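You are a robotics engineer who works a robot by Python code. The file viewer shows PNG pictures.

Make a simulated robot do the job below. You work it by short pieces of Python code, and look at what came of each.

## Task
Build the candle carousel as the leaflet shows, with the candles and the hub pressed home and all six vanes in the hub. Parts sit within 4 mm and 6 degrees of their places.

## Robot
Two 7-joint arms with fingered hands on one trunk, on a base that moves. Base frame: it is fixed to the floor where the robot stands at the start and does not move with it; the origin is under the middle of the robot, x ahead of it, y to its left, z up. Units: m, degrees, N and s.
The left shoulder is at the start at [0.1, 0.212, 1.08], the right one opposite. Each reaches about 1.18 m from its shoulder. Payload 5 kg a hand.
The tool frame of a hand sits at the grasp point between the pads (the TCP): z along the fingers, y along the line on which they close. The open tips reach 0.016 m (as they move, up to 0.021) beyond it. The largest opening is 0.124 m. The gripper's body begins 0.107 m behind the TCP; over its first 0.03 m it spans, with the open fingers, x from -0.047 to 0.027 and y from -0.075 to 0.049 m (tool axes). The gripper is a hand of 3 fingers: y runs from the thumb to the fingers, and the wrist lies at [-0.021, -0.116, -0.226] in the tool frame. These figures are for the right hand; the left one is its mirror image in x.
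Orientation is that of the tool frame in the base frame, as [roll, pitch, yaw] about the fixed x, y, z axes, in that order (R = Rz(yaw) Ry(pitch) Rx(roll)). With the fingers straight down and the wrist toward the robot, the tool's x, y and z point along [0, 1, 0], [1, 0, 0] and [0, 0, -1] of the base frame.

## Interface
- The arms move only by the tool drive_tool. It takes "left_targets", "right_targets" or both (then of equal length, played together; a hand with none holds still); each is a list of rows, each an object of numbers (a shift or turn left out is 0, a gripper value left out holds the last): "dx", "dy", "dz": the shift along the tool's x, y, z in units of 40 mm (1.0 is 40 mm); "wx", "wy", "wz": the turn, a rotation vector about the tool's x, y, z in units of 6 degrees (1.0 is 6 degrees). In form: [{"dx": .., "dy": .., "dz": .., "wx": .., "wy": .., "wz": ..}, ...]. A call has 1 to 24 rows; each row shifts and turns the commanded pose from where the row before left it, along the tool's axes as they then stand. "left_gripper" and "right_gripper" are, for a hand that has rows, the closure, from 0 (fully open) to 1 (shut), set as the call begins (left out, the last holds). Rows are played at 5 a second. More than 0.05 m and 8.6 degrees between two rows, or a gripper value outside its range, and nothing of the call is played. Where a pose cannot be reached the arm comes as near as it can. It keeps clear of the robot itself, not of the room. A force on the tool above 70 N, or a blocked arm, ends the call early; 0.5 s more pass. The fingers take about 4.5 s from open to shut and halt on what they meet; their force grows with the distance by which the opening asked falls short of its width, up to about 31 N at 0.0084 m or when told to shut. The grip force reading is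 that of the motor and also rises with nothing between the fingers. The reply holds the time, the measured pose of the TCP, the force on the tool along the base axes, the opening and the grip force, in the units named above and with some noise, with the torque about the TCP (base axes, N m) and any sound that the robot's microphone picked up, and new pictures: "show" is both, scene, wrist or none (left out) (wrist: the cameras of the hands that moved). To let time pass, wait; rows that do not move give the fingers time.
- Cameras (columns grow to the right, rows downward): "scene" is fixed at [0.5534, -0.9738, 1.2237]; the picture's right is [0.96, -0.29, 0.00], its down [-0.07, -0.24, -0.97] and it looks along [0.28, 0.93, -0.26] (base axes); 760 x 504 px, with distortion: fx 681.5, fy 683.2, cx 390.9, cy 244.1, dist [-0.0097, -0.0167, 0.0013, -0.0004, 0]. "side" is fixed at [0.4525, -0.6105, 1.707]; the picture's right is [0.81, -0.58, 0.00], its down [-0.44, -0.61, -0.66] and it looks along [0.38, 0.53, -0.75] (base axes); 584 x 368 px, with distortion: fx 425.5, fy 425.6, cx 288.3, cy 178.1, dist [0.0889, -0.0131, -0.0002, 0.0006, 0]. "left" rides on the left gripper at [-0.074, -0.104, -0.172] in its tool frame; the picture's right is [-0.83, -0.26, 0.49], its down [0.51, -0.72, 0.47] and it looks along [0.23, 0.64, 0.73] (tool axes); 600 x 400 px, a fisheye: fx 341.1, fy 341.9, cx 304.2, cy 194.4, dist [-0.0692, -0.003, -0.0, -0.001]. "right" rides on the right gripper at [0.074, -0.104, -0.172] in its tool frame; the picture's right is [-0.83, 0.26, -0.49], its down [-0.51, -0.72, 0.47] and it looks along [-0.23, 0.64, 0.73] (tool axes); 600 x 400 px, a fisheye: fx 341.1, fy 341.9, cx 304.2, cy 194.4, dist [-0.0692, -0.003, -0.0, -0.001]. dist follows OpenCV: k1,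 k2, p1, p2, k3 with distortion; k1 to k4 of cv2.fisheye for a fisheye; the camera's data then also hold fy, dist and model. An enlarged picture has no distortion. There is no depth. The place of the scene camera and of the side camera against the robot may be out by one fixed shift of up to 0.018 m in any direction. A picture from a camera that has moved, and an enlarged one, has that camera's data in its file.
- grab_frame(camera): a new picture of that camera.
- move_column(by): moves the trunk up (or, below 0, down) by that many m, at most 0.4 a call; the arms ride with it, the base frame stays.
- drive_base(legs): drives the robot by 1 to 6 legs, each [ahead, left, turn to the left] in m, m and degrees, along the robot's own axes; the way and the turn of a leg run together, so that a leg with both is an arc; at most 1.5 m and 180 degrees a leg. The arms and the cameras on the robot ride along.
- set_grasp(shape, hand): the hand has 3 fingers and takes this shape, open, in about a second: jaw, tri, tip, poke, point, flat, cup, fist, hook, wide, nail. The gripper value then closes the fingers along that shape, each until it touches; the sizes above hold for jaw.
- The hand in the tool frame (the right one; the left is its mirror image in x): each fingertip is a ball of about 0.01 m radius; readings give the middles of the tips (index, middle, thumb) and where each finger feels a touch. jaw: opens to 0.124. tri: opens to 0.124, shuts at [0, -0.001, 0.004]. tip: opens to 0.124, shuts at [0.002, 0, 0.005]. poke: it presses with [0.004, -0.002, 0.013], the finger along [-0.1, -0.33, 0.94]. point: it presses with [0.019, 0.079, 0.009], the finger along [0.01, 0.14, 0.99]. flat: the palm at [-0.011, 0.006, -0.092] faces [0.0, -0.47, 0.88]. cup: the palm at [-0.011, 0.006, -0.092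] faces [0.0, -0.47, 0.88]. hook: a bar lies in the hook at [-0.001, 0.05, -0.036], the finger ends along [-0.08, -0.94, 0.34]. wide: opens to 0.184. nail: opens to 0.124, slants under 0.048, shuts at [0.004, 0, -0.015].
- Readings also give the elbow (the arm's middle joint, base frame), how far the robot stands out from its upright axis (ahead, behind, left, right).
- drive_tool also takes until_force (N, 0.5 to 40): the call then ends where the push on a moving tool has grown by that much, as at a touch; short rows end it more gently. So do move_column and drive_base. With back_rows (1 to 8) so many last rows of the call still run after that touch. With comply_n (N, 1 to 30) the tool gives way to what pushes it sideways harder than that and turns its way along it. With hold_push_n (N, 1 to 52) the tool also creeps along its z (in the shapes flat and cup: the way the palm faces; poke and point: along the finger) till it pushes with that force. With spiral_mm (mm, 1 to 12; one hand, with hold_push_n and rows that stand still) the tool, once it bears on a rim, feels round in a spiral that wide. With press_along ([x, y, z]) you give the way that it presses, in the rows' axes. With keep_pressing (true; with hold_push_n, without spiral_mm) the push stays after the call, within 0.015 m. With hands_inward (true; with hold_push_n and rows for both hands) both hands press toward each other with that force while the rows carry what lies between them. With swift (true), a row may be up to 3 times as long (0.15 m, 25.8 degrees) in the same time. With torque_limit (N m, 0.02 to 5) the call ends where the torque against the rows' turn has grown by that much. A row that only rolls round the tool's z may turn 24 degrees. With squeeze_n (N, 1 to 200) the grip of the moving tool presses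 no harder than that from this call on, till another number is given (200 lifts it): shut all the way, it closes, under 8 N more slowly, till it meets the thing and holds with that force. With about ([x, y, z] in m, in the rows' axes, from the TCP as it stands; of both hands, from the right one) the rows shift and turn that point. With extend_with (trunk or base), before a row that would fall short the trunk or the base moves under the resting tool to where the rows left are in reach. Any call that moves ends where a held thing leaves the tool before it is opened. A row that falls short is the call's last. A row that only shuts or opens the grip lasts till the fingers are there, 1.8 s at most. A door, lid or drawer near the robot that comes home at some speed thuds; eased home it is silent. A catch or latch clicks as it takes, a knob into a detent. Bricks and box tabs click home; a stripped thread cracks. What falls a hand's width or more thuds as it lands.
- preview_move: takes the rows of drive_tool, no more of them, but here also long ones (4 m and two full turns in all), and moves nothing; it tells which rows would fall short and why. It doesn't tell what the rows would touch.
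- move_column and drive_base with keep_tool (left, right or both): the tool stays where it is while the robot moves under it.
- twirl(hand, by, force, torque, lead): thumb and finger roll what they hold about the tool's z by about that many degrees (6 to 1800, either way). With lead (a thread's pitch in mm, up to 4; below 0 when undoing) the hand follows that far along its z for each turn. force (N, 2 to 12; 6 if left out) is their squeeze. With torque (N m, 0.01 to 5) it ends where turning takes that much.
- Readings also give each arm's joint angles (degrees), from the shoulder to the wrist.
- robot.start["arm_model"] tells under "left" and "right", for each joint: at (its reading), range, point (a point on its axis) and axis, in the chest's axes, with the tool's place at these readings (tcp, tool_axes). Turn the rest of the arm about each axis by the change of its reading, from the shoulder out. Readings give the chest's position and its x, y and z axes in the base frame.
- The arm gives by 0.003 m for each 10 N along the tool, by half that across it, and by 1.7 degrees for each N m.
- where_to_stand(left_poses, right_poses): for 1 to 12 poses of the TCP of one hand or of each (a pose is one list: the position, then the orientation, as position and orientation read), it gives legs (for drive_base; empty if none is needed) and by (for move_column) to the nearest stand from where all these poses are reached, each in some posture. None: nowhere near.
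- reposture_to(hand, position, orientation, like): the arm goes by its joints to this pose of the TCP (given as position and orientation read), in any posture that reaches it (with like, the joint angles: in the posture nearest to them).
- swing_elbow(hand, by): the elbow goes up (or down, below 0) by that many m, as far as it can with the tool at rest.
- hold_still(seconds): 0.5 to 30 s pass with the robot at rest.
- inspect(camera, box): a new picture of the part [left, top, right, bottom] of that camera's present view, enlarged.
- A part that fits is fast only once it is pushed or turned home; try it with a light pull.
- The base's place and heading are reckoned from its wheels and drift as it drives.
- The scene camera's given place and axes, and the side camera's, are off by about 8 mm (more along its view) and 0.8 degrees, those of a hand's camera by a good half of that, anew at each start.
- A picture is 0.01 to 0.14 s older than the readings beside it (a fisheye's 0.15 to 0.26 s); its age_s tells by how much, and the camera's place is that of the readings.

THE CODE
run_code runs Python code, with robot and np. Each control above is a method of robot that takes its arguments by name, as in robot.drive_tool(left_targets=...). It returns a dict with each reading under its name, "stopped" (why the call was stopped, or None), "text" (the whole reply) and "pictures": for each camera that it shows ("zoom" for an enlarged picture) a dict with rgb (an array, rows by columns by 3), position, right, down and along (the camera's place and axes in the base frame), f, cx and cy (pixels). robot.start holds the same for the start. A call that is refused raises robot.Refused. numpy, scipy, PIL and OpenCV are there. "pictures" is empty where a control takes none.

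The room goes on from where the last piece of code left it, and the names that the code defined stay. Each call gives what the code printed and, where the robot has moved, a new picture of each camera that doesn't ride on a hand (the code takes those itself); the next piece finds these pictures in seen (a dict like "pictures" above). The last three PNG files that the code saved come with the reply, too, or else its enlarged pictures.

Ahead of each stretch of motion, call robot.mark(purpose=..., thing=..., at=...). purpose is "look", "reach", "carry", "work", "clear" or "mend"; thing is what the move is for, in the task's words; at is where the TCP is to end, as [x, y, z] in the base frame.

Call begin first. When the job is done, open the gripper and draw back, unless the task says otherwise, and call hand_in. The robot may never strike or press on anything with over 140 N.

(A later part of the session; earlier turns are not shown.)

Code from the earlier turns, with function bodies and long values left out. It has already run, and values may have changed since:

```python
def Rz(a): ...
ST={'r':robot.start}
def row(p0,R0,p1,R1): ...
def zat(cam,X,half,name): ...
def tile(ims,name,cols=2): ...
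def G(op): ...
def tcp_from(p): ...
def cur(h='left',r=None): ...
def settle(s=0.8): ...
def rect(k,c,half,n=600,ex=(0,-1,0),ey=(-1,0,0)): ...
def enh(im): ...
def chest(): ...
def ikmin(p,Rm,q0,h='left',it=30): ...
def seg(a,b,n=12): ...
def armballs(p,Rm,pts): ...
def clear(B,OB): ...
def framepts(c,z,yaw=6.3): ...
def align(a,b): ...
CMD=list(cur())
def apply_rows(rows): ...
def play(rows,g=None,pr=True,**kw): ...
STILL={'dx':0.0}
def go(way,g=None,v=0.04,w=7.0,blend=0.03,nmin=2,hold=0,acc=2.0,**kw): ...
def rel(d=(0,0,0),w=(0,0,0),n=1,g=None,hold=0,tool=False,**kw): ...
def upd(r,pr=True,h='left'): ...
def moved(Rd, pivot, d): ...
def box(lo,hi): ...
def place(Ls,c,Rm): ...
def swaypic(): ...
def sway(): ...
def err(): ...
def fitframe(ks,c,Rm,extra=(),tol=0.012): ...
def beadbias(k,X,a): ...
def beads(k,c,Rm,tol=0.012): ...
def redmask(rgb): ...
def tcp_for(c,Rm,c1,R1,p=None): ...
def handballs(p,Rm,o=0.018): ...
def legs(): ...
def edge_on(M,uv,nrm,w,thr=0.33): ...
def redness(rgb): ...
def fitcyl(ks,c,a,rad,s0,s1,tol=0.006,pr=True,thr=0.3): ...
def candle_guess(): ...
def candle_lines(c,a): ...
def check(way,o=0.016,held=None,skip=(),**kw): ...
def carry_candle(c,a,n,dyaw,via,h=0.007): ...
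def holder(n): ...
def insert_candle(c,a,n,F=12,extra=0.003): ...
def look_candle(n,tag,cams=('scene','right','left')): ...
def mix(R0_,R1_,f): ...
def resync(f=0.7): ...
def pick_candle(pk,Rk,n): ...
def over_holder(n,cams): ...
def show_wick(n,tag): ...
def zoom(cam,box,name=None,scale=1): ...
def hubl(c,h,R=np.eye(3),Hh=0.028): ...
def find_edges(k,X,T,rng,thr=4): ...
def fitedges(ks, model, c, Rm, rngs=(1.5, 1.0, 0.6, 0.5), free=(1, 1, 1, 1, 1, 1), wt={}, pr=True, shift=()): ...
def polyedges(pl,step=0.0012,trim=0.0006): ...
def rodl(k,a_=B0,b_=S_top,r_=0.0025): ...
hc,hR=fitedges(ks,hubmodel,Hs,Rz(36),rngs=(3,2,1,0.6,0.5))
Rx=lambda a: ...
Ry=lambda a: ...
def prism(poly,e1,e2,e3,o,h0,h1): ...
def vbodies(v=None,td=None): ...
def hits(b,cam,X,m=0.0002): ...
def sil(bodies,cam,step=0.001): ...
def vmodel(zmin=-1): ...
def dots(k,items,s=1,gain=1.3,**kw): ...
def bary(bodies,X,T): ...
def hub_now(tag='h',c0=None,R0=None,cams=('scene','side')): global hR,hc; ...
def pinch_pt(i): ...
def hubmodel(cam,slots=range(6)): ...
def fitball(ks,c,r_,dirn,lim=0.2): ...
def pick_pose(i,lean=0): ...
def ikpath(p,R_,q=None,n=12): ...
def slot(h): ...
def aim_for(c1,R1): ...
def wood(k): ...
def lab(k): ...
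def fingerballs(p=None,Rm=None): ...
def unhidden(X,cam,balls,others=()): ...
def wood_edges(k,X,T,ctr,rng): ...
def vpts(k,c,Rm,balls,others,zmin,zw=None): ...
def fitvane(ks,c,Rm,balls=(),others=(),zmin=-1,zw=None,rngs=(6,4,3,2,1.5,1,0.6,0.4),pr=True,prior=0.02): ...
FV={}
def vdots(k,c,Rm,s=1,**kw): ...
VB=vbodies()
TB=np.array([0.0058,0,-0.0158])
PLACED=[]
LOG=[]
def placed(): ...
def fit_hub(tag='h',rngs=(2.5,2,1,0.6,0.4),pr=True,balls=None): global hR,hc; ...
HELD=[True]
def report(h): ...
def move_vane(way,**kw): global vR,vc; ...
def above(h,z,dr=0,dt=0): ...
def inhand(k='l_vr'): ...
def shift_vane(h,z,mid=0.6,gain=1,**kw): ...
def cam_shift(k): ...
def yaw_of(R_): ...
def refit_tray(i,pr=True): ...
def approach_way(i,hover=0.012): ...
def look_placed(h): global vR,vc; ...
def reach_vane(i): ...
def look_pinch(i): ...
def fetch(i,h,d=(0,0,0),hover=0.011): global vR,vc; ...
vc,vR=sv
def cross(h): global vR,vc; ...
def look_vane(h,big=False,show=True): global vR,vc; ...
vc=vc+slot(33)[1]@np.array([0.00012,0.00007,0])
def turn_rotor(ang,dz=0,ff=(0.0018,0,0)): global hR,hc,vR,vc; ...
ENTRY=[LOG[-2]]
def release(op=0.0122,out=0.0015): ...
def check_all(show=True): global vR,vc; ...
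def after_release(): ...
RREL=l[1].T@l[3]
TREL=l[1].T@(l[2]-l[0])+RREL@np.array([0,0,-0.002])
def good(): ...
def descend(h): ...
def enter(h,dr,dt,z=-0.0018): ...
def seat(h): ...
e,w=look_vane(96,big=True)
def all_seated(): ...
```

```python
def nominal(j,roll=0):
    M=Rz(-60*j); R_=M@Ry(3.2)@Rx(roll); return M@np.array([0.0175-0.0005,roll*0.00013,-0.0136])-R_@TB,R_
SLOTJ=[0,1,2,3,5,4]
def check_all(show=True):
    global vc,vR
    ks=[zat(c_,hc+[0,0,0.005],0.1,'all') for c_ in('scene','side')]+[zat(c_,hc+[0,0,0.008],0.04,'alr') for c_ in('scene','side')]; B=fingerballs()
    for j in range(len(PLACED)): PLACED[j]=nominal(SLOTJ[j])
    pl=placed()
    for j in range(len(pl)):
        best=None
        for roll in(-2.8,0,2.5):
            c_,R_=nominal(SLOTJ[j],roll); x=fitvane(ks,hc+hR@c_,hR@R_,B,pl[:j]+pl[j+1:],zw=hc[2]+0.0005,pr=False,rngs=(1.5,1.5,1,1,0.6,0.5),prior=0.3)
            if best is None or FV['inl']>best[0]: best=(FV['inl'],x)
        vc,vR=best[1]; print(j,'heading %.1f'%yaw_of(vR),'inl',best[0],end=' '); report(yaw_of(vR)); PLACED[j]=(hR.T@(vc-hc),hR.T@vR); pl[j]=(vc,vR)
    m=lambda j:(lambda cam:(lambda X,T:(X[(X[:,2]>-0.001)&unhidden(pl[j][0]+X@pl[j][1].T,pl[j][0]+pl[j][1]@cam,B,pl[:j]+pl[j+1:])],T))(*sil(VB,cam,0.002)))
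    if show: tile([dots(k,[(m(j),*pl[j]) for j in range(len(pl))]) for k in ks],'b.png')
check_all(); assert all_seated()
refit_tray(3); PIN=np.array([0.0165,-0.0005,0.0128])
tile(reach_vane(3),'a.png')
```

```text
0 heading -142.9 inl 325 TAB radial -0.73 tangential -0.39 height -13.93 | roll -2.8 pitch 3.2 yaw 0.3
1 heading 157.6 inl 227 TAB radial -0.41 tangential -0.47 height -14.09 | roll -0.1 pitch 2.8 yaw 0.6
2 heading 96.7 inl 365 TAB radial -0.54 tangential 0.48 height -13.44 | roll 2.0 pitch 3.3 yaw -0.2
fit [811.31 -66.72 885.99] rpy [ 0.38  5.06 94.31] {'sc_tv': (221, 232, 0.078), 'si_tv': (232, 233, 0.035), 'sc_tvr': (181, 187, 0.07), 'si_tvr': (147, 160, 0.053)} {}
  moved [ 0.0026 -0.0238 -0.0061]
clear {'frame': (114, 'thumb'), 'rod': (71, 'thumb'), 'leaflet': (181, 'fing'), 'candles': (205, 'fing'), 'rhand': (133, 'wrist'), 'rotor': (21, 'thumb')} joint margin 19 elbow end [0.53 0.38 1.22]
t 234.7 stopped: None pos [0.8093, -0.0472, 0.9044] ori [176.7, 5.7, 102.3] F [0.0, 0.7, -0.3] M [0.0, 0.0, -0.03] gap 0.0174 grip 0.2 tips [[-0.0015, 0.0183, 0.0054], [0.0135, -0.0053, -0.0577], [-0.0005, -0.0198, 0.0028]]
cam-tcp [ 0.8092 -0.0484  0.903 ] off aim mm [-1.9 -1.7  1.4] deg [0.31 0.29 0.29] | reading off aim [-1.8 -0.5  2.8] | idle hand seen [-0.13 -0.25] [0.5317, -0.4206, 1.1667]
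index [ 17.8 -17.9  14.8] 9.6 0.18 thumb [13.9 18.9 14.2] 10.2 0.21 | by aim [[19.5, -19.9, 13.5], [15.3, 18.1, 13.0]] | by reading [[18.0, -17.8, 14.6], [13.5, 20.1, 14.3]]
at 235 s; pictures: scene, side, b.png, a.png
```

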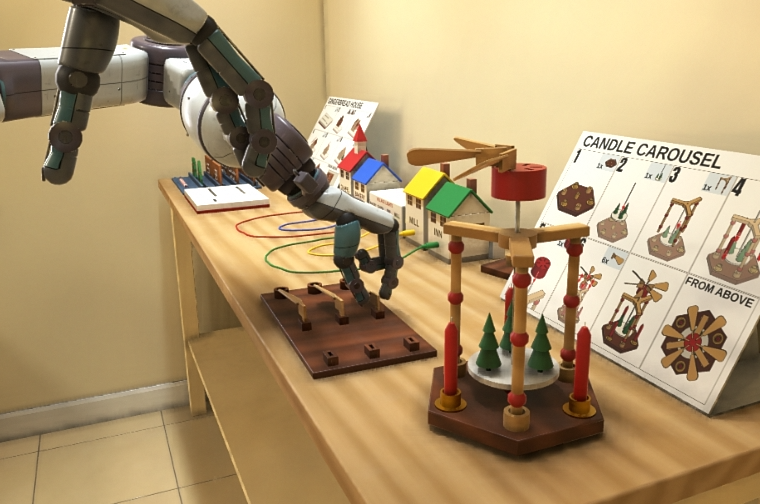

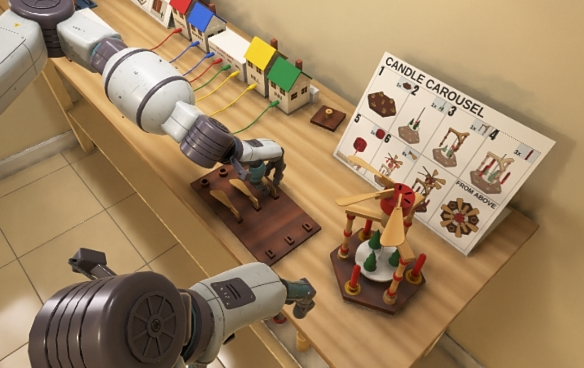

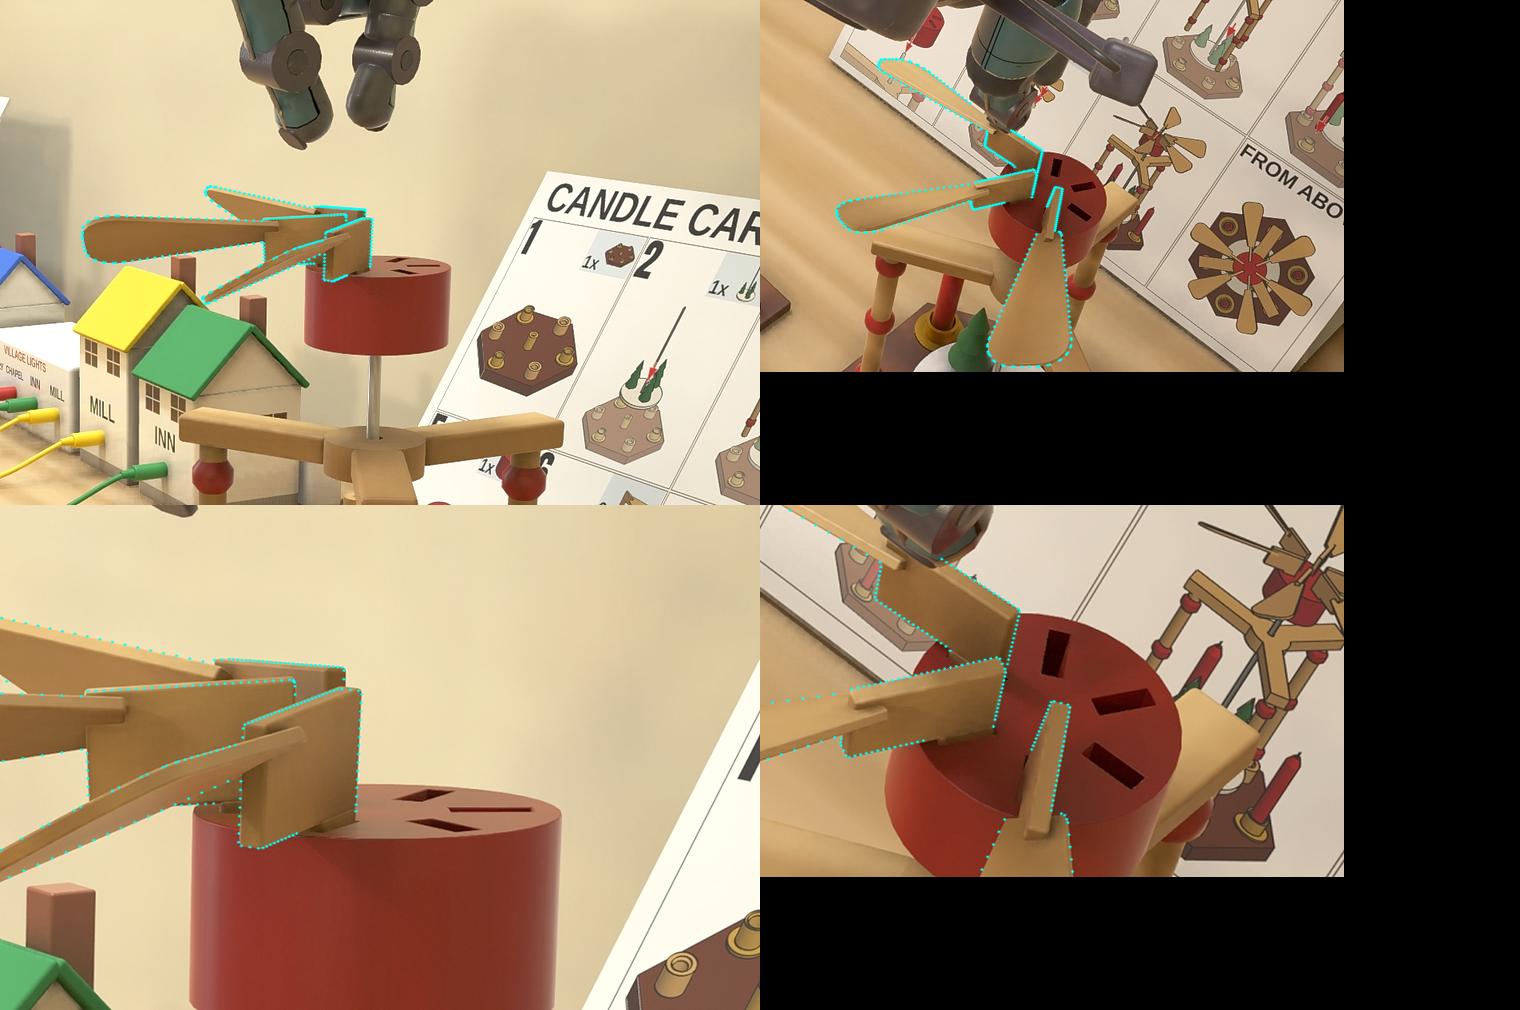

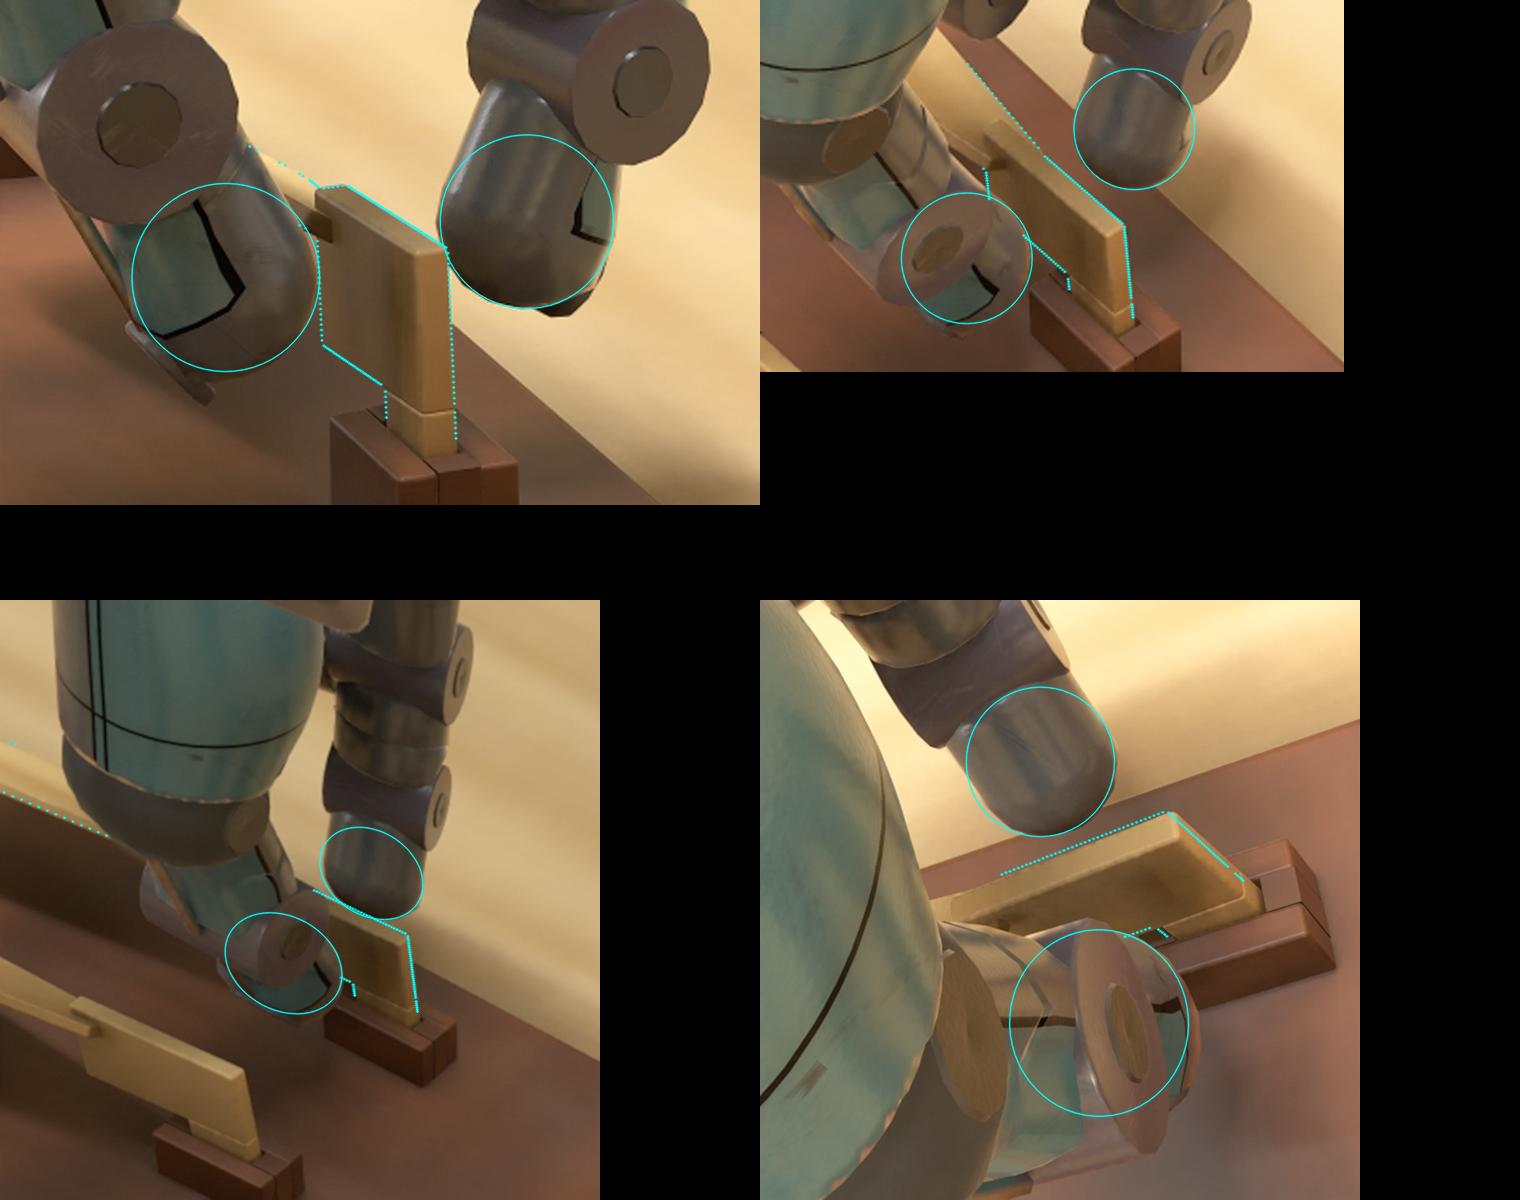

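```python
l=ENTRY[-1]; Rl=l[1].T@l[3]; Tl=l[1].T@(l[2]-l[0]); RREL=mix(RREL,Rl,0.4); TREL=(TREL*0.6+Tl*0.4)+RREL@np.array([0,0,-0.0003])
e,w=fetch(3,36,d=(0.0003,0.001,-0.0012))
e,w=descend(36)
```

```text
t 235.6 stopped: None pos [0.8074, -0.0464, 0.9032] ori [176.7, 5.7, 102.4] F [0.7, 0.1, 1.4] M [-0.01, 0.03, -0.01] gap 0.0008 grip 1.6 tips [[-0.0027, 0.0101, 0.0058], [0.0135, -0.0053, -0.0577], [0.0005, -0.0116, 0.0041]]
   > left_touch: [[-0.0025, 0.0027, 0.0058], -, [-0.0014, -0.0022, 0.0036]]
t 236.3 stopped: None pos [0.8071, -0.0465, 0.9033] ori [176.7, 5.7, 102.4] F [-0.6, -0.2, -0.8] M [-0.01, 0.0, 0.02] gap 0.0001 grip 10.1 tips [[-0.0032, 0.0089, 0.0061], [0.0119, -0.0044, -0.0629], [-0.0001, -0.0088, 0.0034]]
   > left_mean force: [0.27, -0.02, 0.45]
   > left_touch: [[-0.002, 0.002, 0.0053], -, [-0.0007, -0.0008, 0.0041]]
clear {'frame': (131, 'held'), 'rod': (81, 'held'), 'leaflet': (184, 'fing'), 'candles': (222, 'held'), 'rhand': (200, 'cam'), 'hub': (61, 'held'), 'rotor': (39, 'held')} joint margin 20 elbow end [0.63 0.17 1.35]
23
t 241.4 stopped: None pos [0.9013, -0.3407, 1.1756] ori [173.6, 1.0, 46.9] F [0.6, 0.4, 0.4] M [0.01, -0.02, 0.01] gap 0.0001 grip 10.2 tips [[-0.0031, 0.0071, 0.0059], [0.0122, -0.0035, -0.0712], [0.0006, -0.0098, 0.0035]]
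   > left_touch: [[-0.0024, 0.0022, 0.005], -, [-0.0003, -0.0018, 0.0042]]
fit [ 878.17 -358.69 1132.93] rpy [   0.55    0.09 -143.07] {'sc_h': (184, 191, 0.043), 'si_h': (211, 242, 0.072)} {}
vane [ 887.1  -352.35 1157.57] rpy [-0.59 -0.35 36.67] sd [0.05 0.05 0.04 0.08 0.06 0.06] {'sc_v': (176, 205, 223), 'si_v': (96, 139, 183), 'sc_vr': (136, 150, 223), 'si_vr': (67, 113, 183), 'r_vr': (71, 103, 151), 'l_vr': (85, 90, 122)} {'l': array([-0.4,  1.2, -0.6]), 'r': array([0.1, 0.2, 0.2])}
off plan (slot axes) [-0.65 -0.54 -2.15] tips [[17.0, -6.4, 12.4], [17.6, 11.0, 13.0]]
   (left cam, lock 0.86) TAB radial -0.77 tangential -0.69 height 8.89 | roll -0.3 pitch -0.2 yaw -0.3
TAB radial -0.64 tangential -0.58 height 8.84 | roll -0.0 pitch -0.3 yaw -0.3
TAB radial -0.64 tangential -0.58 height 8.84 | roll -0.0 pitch -0.3 yaw -0.3
fit [ 878.23 -358.63 1132.92] rpy [   0.53    0.08 -143.41] {'sc_h': (184, 191, 0.042), 'si_h': (222, 245, 0.084)} {}
vane [ 887.49 -350.96 1151.5 ] rpy [-0.6  -0.33 37.17] sd [0.05 0.05 0.04 0.09 0.06 0.07] {'sc_v': (171, 199, 218), 'si_v': (87, 132, 175), 'sc_vr': (133, 135, 218), 'si_vr': (69, 116, 175), 'r_vr': (57, 79, 129), 'l_vr': (90, 96, 120)} {'l': array([0.9, 1.3, 0.2]), 'r': array([-0.1, -0.4, -0.2])}
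off plan (slot axes) [0.49 0.42 1.18] tips [[18.5, -7.7, 12.4], [19.2, 9.8, 13.0]]
   (left cam, lock 0.76) TAB radial -0.27 tangential 0.19 height 2.92 | roll -0.1 pitch -0.2 yaw 0.5
TAB radial 0.41 tangential 0.51 height 2.79 | roll -0.1 pitch -0.3 yaw 0.6
at 243 s; pictures: scene, side, a.png
```

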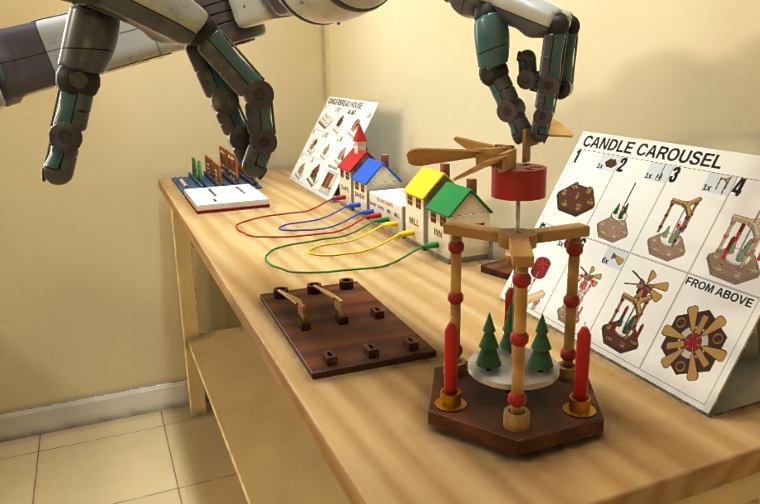

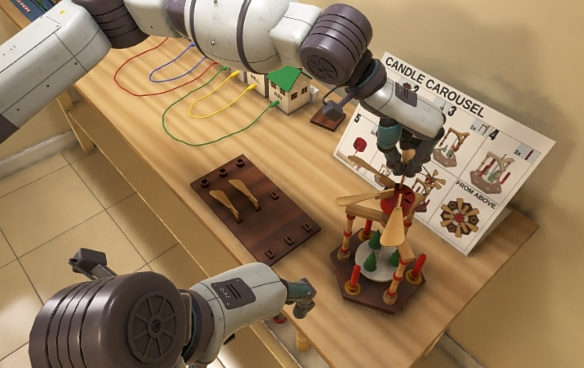

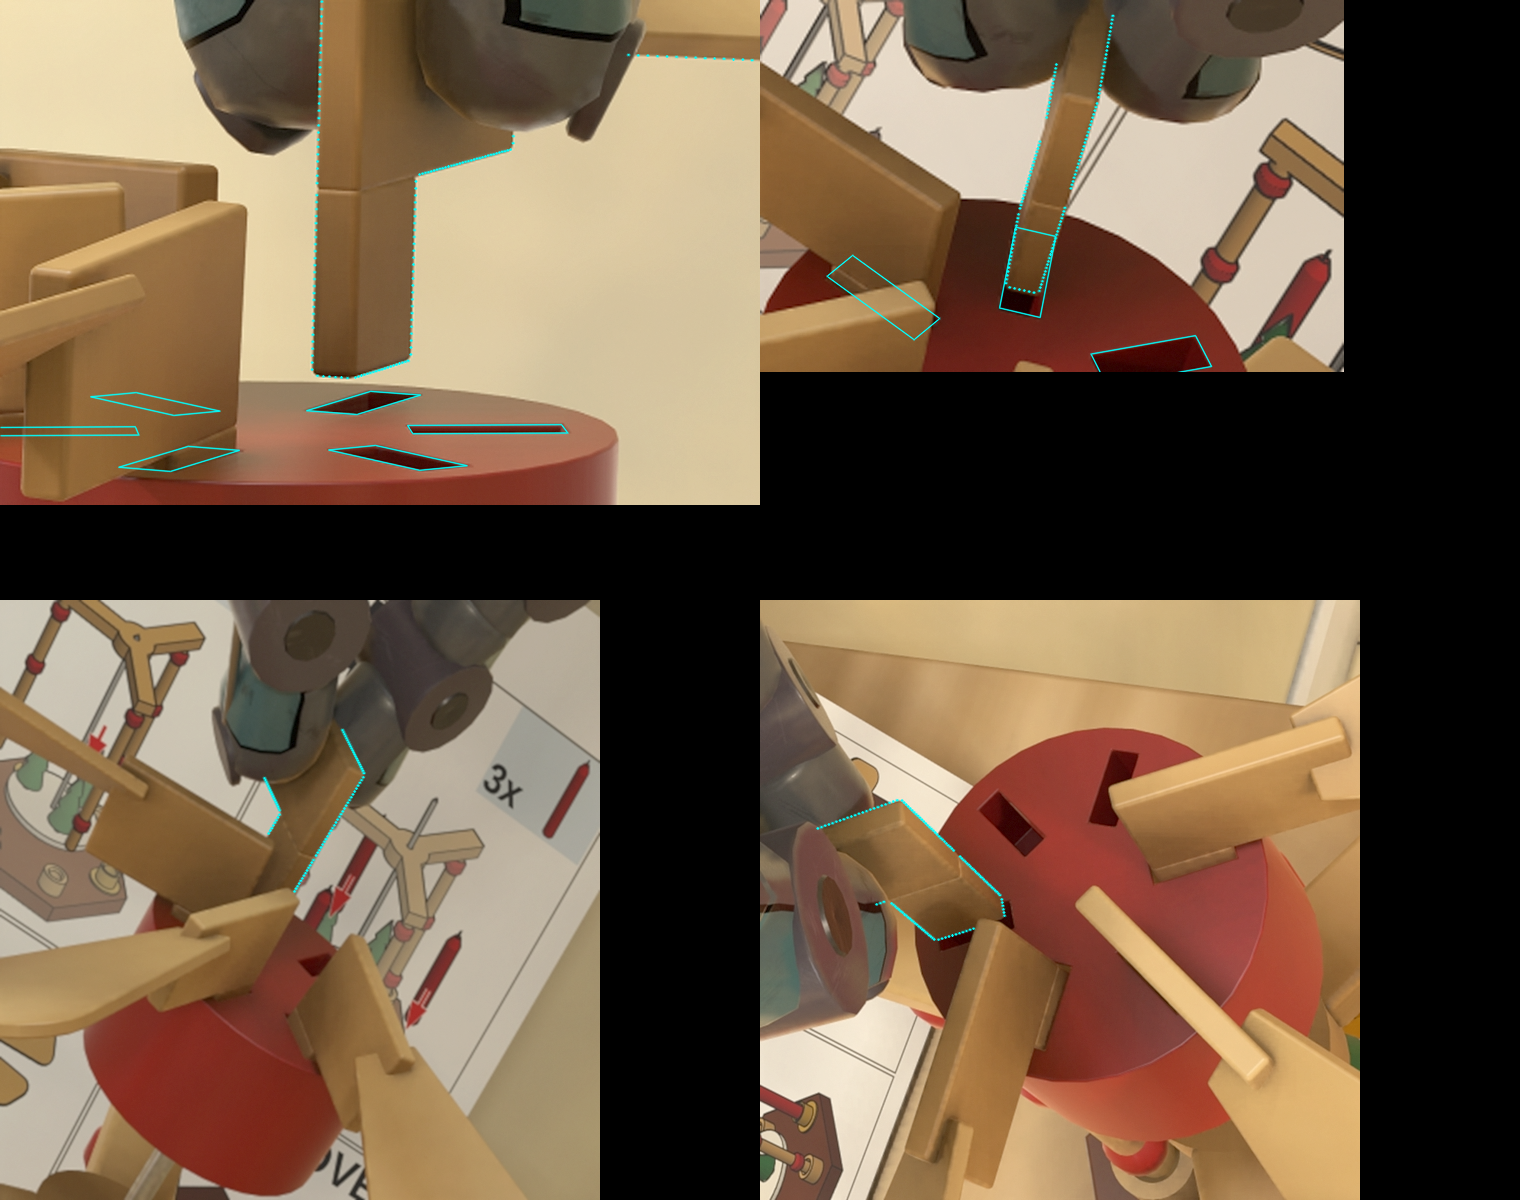

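```python
e,w=enter(36,0.00005,-0.00027)
if e[2]<-0.0009 and np.abs(w).max()<3:
    ENTRY.append(LOG[-1]); e,w=seat(36); assert e[2]<-0.012
    turn_rotor(98-yaw_of(slot(36)[1]),dz=-0.0138-e[2],ff=(0.003,0,0))
    e,w=look_vane(96,big=True)
```

```text
t 244.0 stopped: None pos [0.9001, -0.3395, 1.1653] ori [173.7, 1.0, 46.8] F [0.1, 0.1, -0.2] M [0.01, 0.01, 0.01] gap 0.0001 grip 10.0 tips [[-0.0031, 0.0071, 0.0059], [0.0122, -0.0035, -0.0712], [0.0006, -0.0098, 0.0035]]
   > left_touch: [[-0.002, 0.0022, 0.0049], -, [-0.0018, -0.0031, 0.0035]]
fit [ 877.55 -359.14 1132.94] rpy [   0.58    0.18 -142.81] {'sc_h': (174, 184, 0.045), 'si_h': (211, 244, 0.065)} {}
vane [ 886.34 -351.3  1146.64] rpy [-0.73 -0.29 37.33] sd [0.06 0.06 0.05 0.11 0.08 0.07] {'sc_v': (136, 161, 182), 'si_v': (66, 99, 139), 'sc_vr': (103, 103, 182), 'si_vr': (54, 81, 139), 'r_vr': (53, 59, 109), 'l_vr': (76, 79, 91)} {'l': array([0.3, 0.4, 0.1]), 'r': array([0.1, 0.3, 0.5])}
off plan (slot axes) [-1.18  0.72 -0.26] tips [[17.2, -7.7, 13.0], [18.0, 9.7, 13.6]]
   (left cam, lock 0.82) TAB radial -0.35 tangential 0.55 height -2.06 | roll -0.2 pitch -0.1 yaw 0.1
TAB radial 0.12 tangential 0.77 height -2.12 | roll -0.1 pitch -0.1 yaw 0.1
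t 245.5 stopped: None pos [0.9011, -0.3397, 1.1524] ori [173.7, 1.0, 46.8] F [0.4, -0.2, 2.1] M [-0.01, 0.03, 0.03] gap 0.0001 grip 10.2 tips [[-0.0031, 0.0071, 0.0059], [0.0122, -0.0035, -0.0712], [0.0006, -0.0098, 0.0035]]
   > left_touch: [[-0.0026, 0.002, 0.0056], -, [-0.0011, -0.0023, 0.0029]]
fit [ 877.08 -359.23 1132.93] rpy [   0.62    0.3  -142.94] {'sc_h': (164, 184, 0.052), 'si_h': (209, 235, 0.079)} {}
vane [ 886.18 -352.06 1134.7 ] rpy [-0.84 -0.12 37.24] sd [0.08 0.1  0.06 0.22 0.12 0.07] {'sc_v': (108, 127, 138), 'si_v': (30, 65, 101), 'sc_vr': (65, 66, 138), 'si_vr': (30, 47, 101), 'r_vr': (24, 31, 76), 'l_vr': (44, 49, 53)} {'l': array([ 0.6, -0.1,  0.5]), 'r': array([-0.2, -0. , -0.4])}
off plan (slot axes) [-0.67 -0.43  0.72] tips [[17.4, -8.6, 12.8], [18.2, 8.9, 13.5]]
   (left cam, lock 0.87) TAB radial -0.33 tangential -0.03 height -14.03 | roll -0.6 pitch 0.3 yaw 0.1
TAB radial -0.15 tangential 0.17 height -14.11 | roll -0.2 pitch 0.2 yaw 0.2
t 248.4 stopped: None pos [0.8734, -0.3291, 1.1529] ori [173.3, 0.8, 107.9] F [-0.6, 0.4, 1.9] M [-0.01, -0.02, -0.06] gap 0.0001 grip 10.1 tips [[-0.0028, 0.0063, 0.0048], [0.0122, -0.0035, -0.0712], [0.0005, -0.0117, 0.0036]]
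   > left_touch: [[-0.0028, 0.0014, 0.0052], -, [-0.0015, -0.0039, 0.005]]
fit [ 876.75 -359.28 1132.99] rpy [  0.73  -0.15 -85.5 ] {'sc_h': (143, 145, 0.026), 'si_h': (112, 122, 0.069)} {}
vane [ 875.57 -347.52 1134.71] rpy [-1.5   0.75 96.68] sd [0.18 0.14 0.21 0.15 0.16 0.15] {'sc_v': (49, 51, 69), 'si_v': (51, 62, 114), 'si_vr': (43, 45, 114), 'r_vr': (68, 90, 167), 'l_vr': (39, 40, 48)} {'l': array([0.1, 0.2, 0.2]), 'r': array([-0.1,  0.5, -0. ])}
off plan (slot axes) [ 0.12  1.02 -0.06] tips [[17.5, -7.7, 14.2], [17.3, 10.6, 13.7]]
   (left cam, lock 0.80) TAB radial 0.09 tangential 0.01 height -13.90 | roll -1.2 pitch 0.7 yaw 2.1
TAB radial -0.04 tangential 0.23 height -14.11 | roll -0.8 pitch 0.6 yaw 2.2
at 248 s; pictures: scene, side, a.png
```

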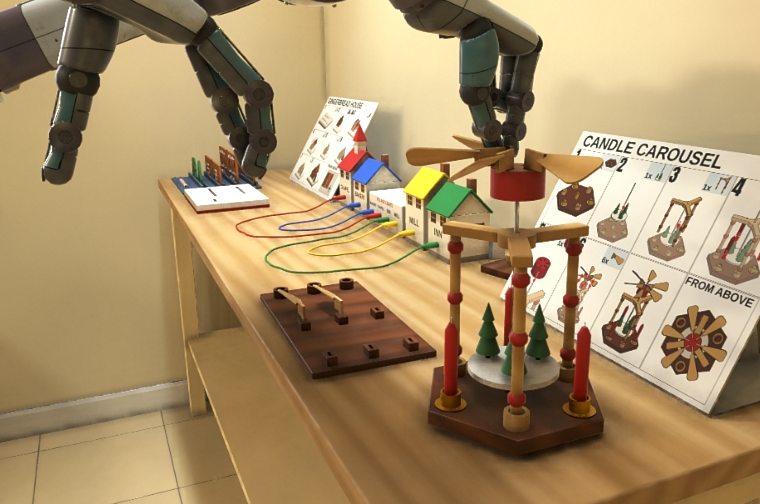

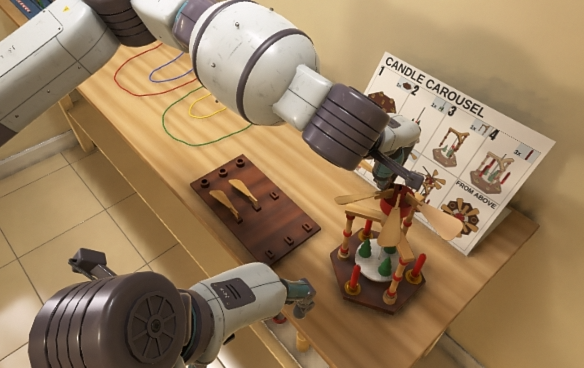

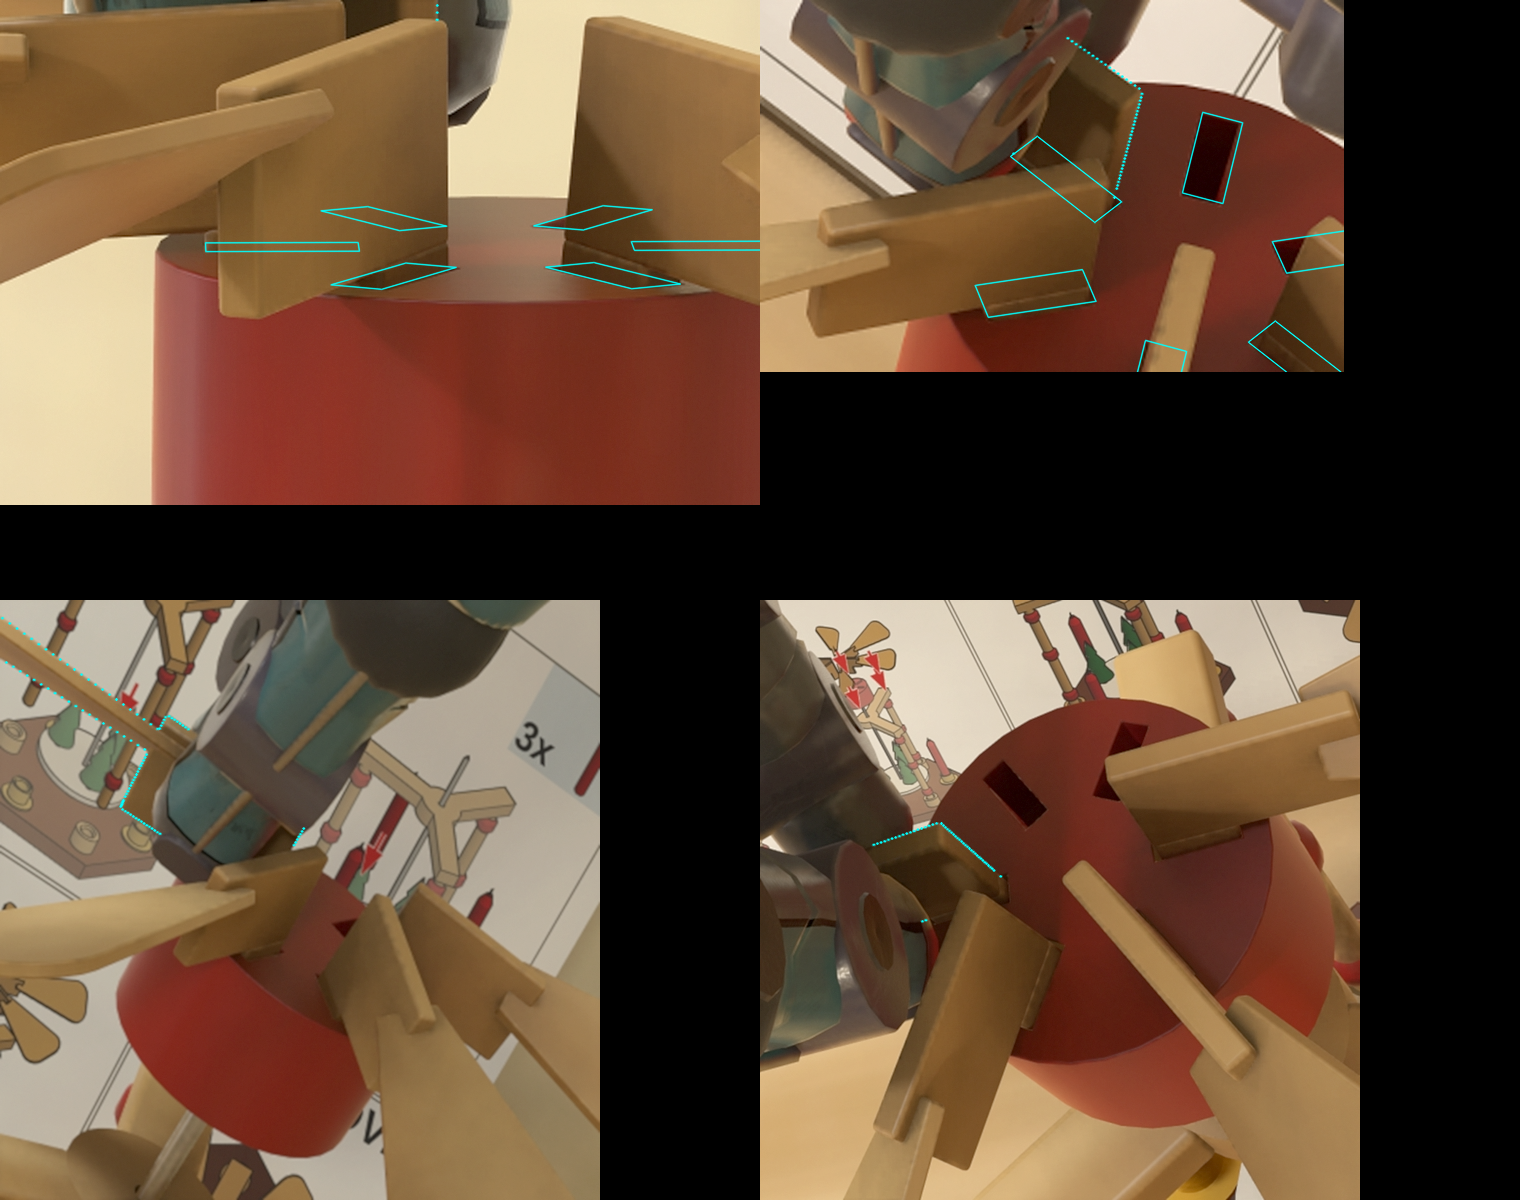

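```python
def release(op=0.0122,out=0.001):
    p0,R0=CMD; d=np.r_[(np.array([0.8785,-0.3592])-hc[:2]),0]; d2=np.r_[vR[:2,0]*out,0.0016]; top=np.array([*(p0+d+d2)[:2],1.195])
    robot.mark(purpose='clear',thing='vane',at=[float(x) for x in top])
    play([row(p0,R0,p0+d,R0),STILL,STILL,row(p0,R0,p0+d2,R0)],g=G(op),pr=True)
    if ST['r']['left_finger_gap']<0.008: rel(g=G(op))
    go([(top,R0)],v=0.02,acc=2,pr=True); HELD[0]=False
release(); after_release(); assert all_seated()
refit_tray(2); PIN=np.array([0.017,-0.001,0.012])
tile(reach_vane(2),'a.png')
```

```text
t 249.6 stopped: None pos [0.8746, -0.3276, 1.1544] ori [173.3, 0.8, 107.8] F [0.6, 0.0, -0.8] M [-0.03, 0.01, -0.01] gap 0.0123 grip 0.0 tips [[-0.002, 0.0174, 0.0062], [0.0123, -0.0038, -0.0609], [-0.0002, -0.0181, 0.0042]]
t 251.0 stopped: None pos [0.8746, -0.3276, 1.1948] ori [173.2, 0.7, 107.7] F [-0.7, 0.4, 0.6] M [0.03, 0.06, 0.0] gap 0.0128 grip 0.1 tips [[-0.0035, 0.0165, 0.0054], [0.012, -0.0038, -0.0572], [-0.001, -0.0172, 0.0038]]
fit [ 877.72 -359.18 1132.98] rpy [  0.38  -0.28 -84.57] {'sc_h': (142, 144, 0.023), 'si_h': (160, 183, 0.077)} {}
0 heading -85.1 inl 419 TAB radial -0.64 tangential -0.55 height -13.71 | roll -3.3 pitch 3.1 yaw -0.5
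1 heading -144.7 inl 323 TAB radial -0.79 tangential -0.13 height -14.13 | roll 0.3 pitch 3.1 yaw -0.2
2 heading 155.4 inl 212 TAB radial -0.40 tangential -0.52 height -14.12 | roll -0.6 pitch 2.9 yaw -0.0
3 heading 95.7 inl 383 TAB radial -0.45 tangential -0.01 height -13.58 | roll -1.0 pitch 3.2 yaw 0.3
fit [754.5  -71.41 885.96] rpy [ 0.42  5.12 94.26] {'sc_tv': (211, 226, 0.057), 'si_tv': (231, 235, 0.035), 'sc_tvr': (170, 179, 0.051), 'si_tvr': (154, 154, 0.039)} {}
  moved [-0.9501 -0.1731  0.057 ]
clear {'frame': (114, 'thumb'), 'rod': (71, 'thumb'), 'leaflet': (233, 'fing'), 'candles': (205, 'fing'), 'rhand': (141, 'wrist'), 'rotor': (21, 'thumb')} joint margin 12 elbow end [0.52 0.38 1.23]
t 254.5 stopped: None pos [0.7499, -0.0519, 0.9042] ori [176.7, 6.0, 102.4] F [-0.1, 0.1, -0.1] M [-0.02, 0.02, 0.01] gap 0.0164 grip 0.1 tips [[-0.0029, 0.0185, 0.0046], [0.012, -0.0038, -0.0572], [-0.0001, -0.0188, 0.0038]]
cam-tcp [ 0.7522 -0.0519  0.9034] off aim mm [-2.5 -1.   2.7] deg [0.21 0.16 0.16] | reading off aim [-4.9 -1.   3.5] | idle hand seen [-0.02 -0.08] [0.5318, -0.4206, 1.1666]
index [ 18.6 -16.9  14.9] 9.7 0.15 thumb [15.7 21.6 14. ] 11.3 0.12 | by aim [[18.6, -20.7, 13.5], [16.3, 16.6, 11.3]] | by reading [[17.7, -18.1, 16.0], [15.2, 19.2, 13.8]]
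at 255 s; pictures: scene, side, b.png, a.png
```

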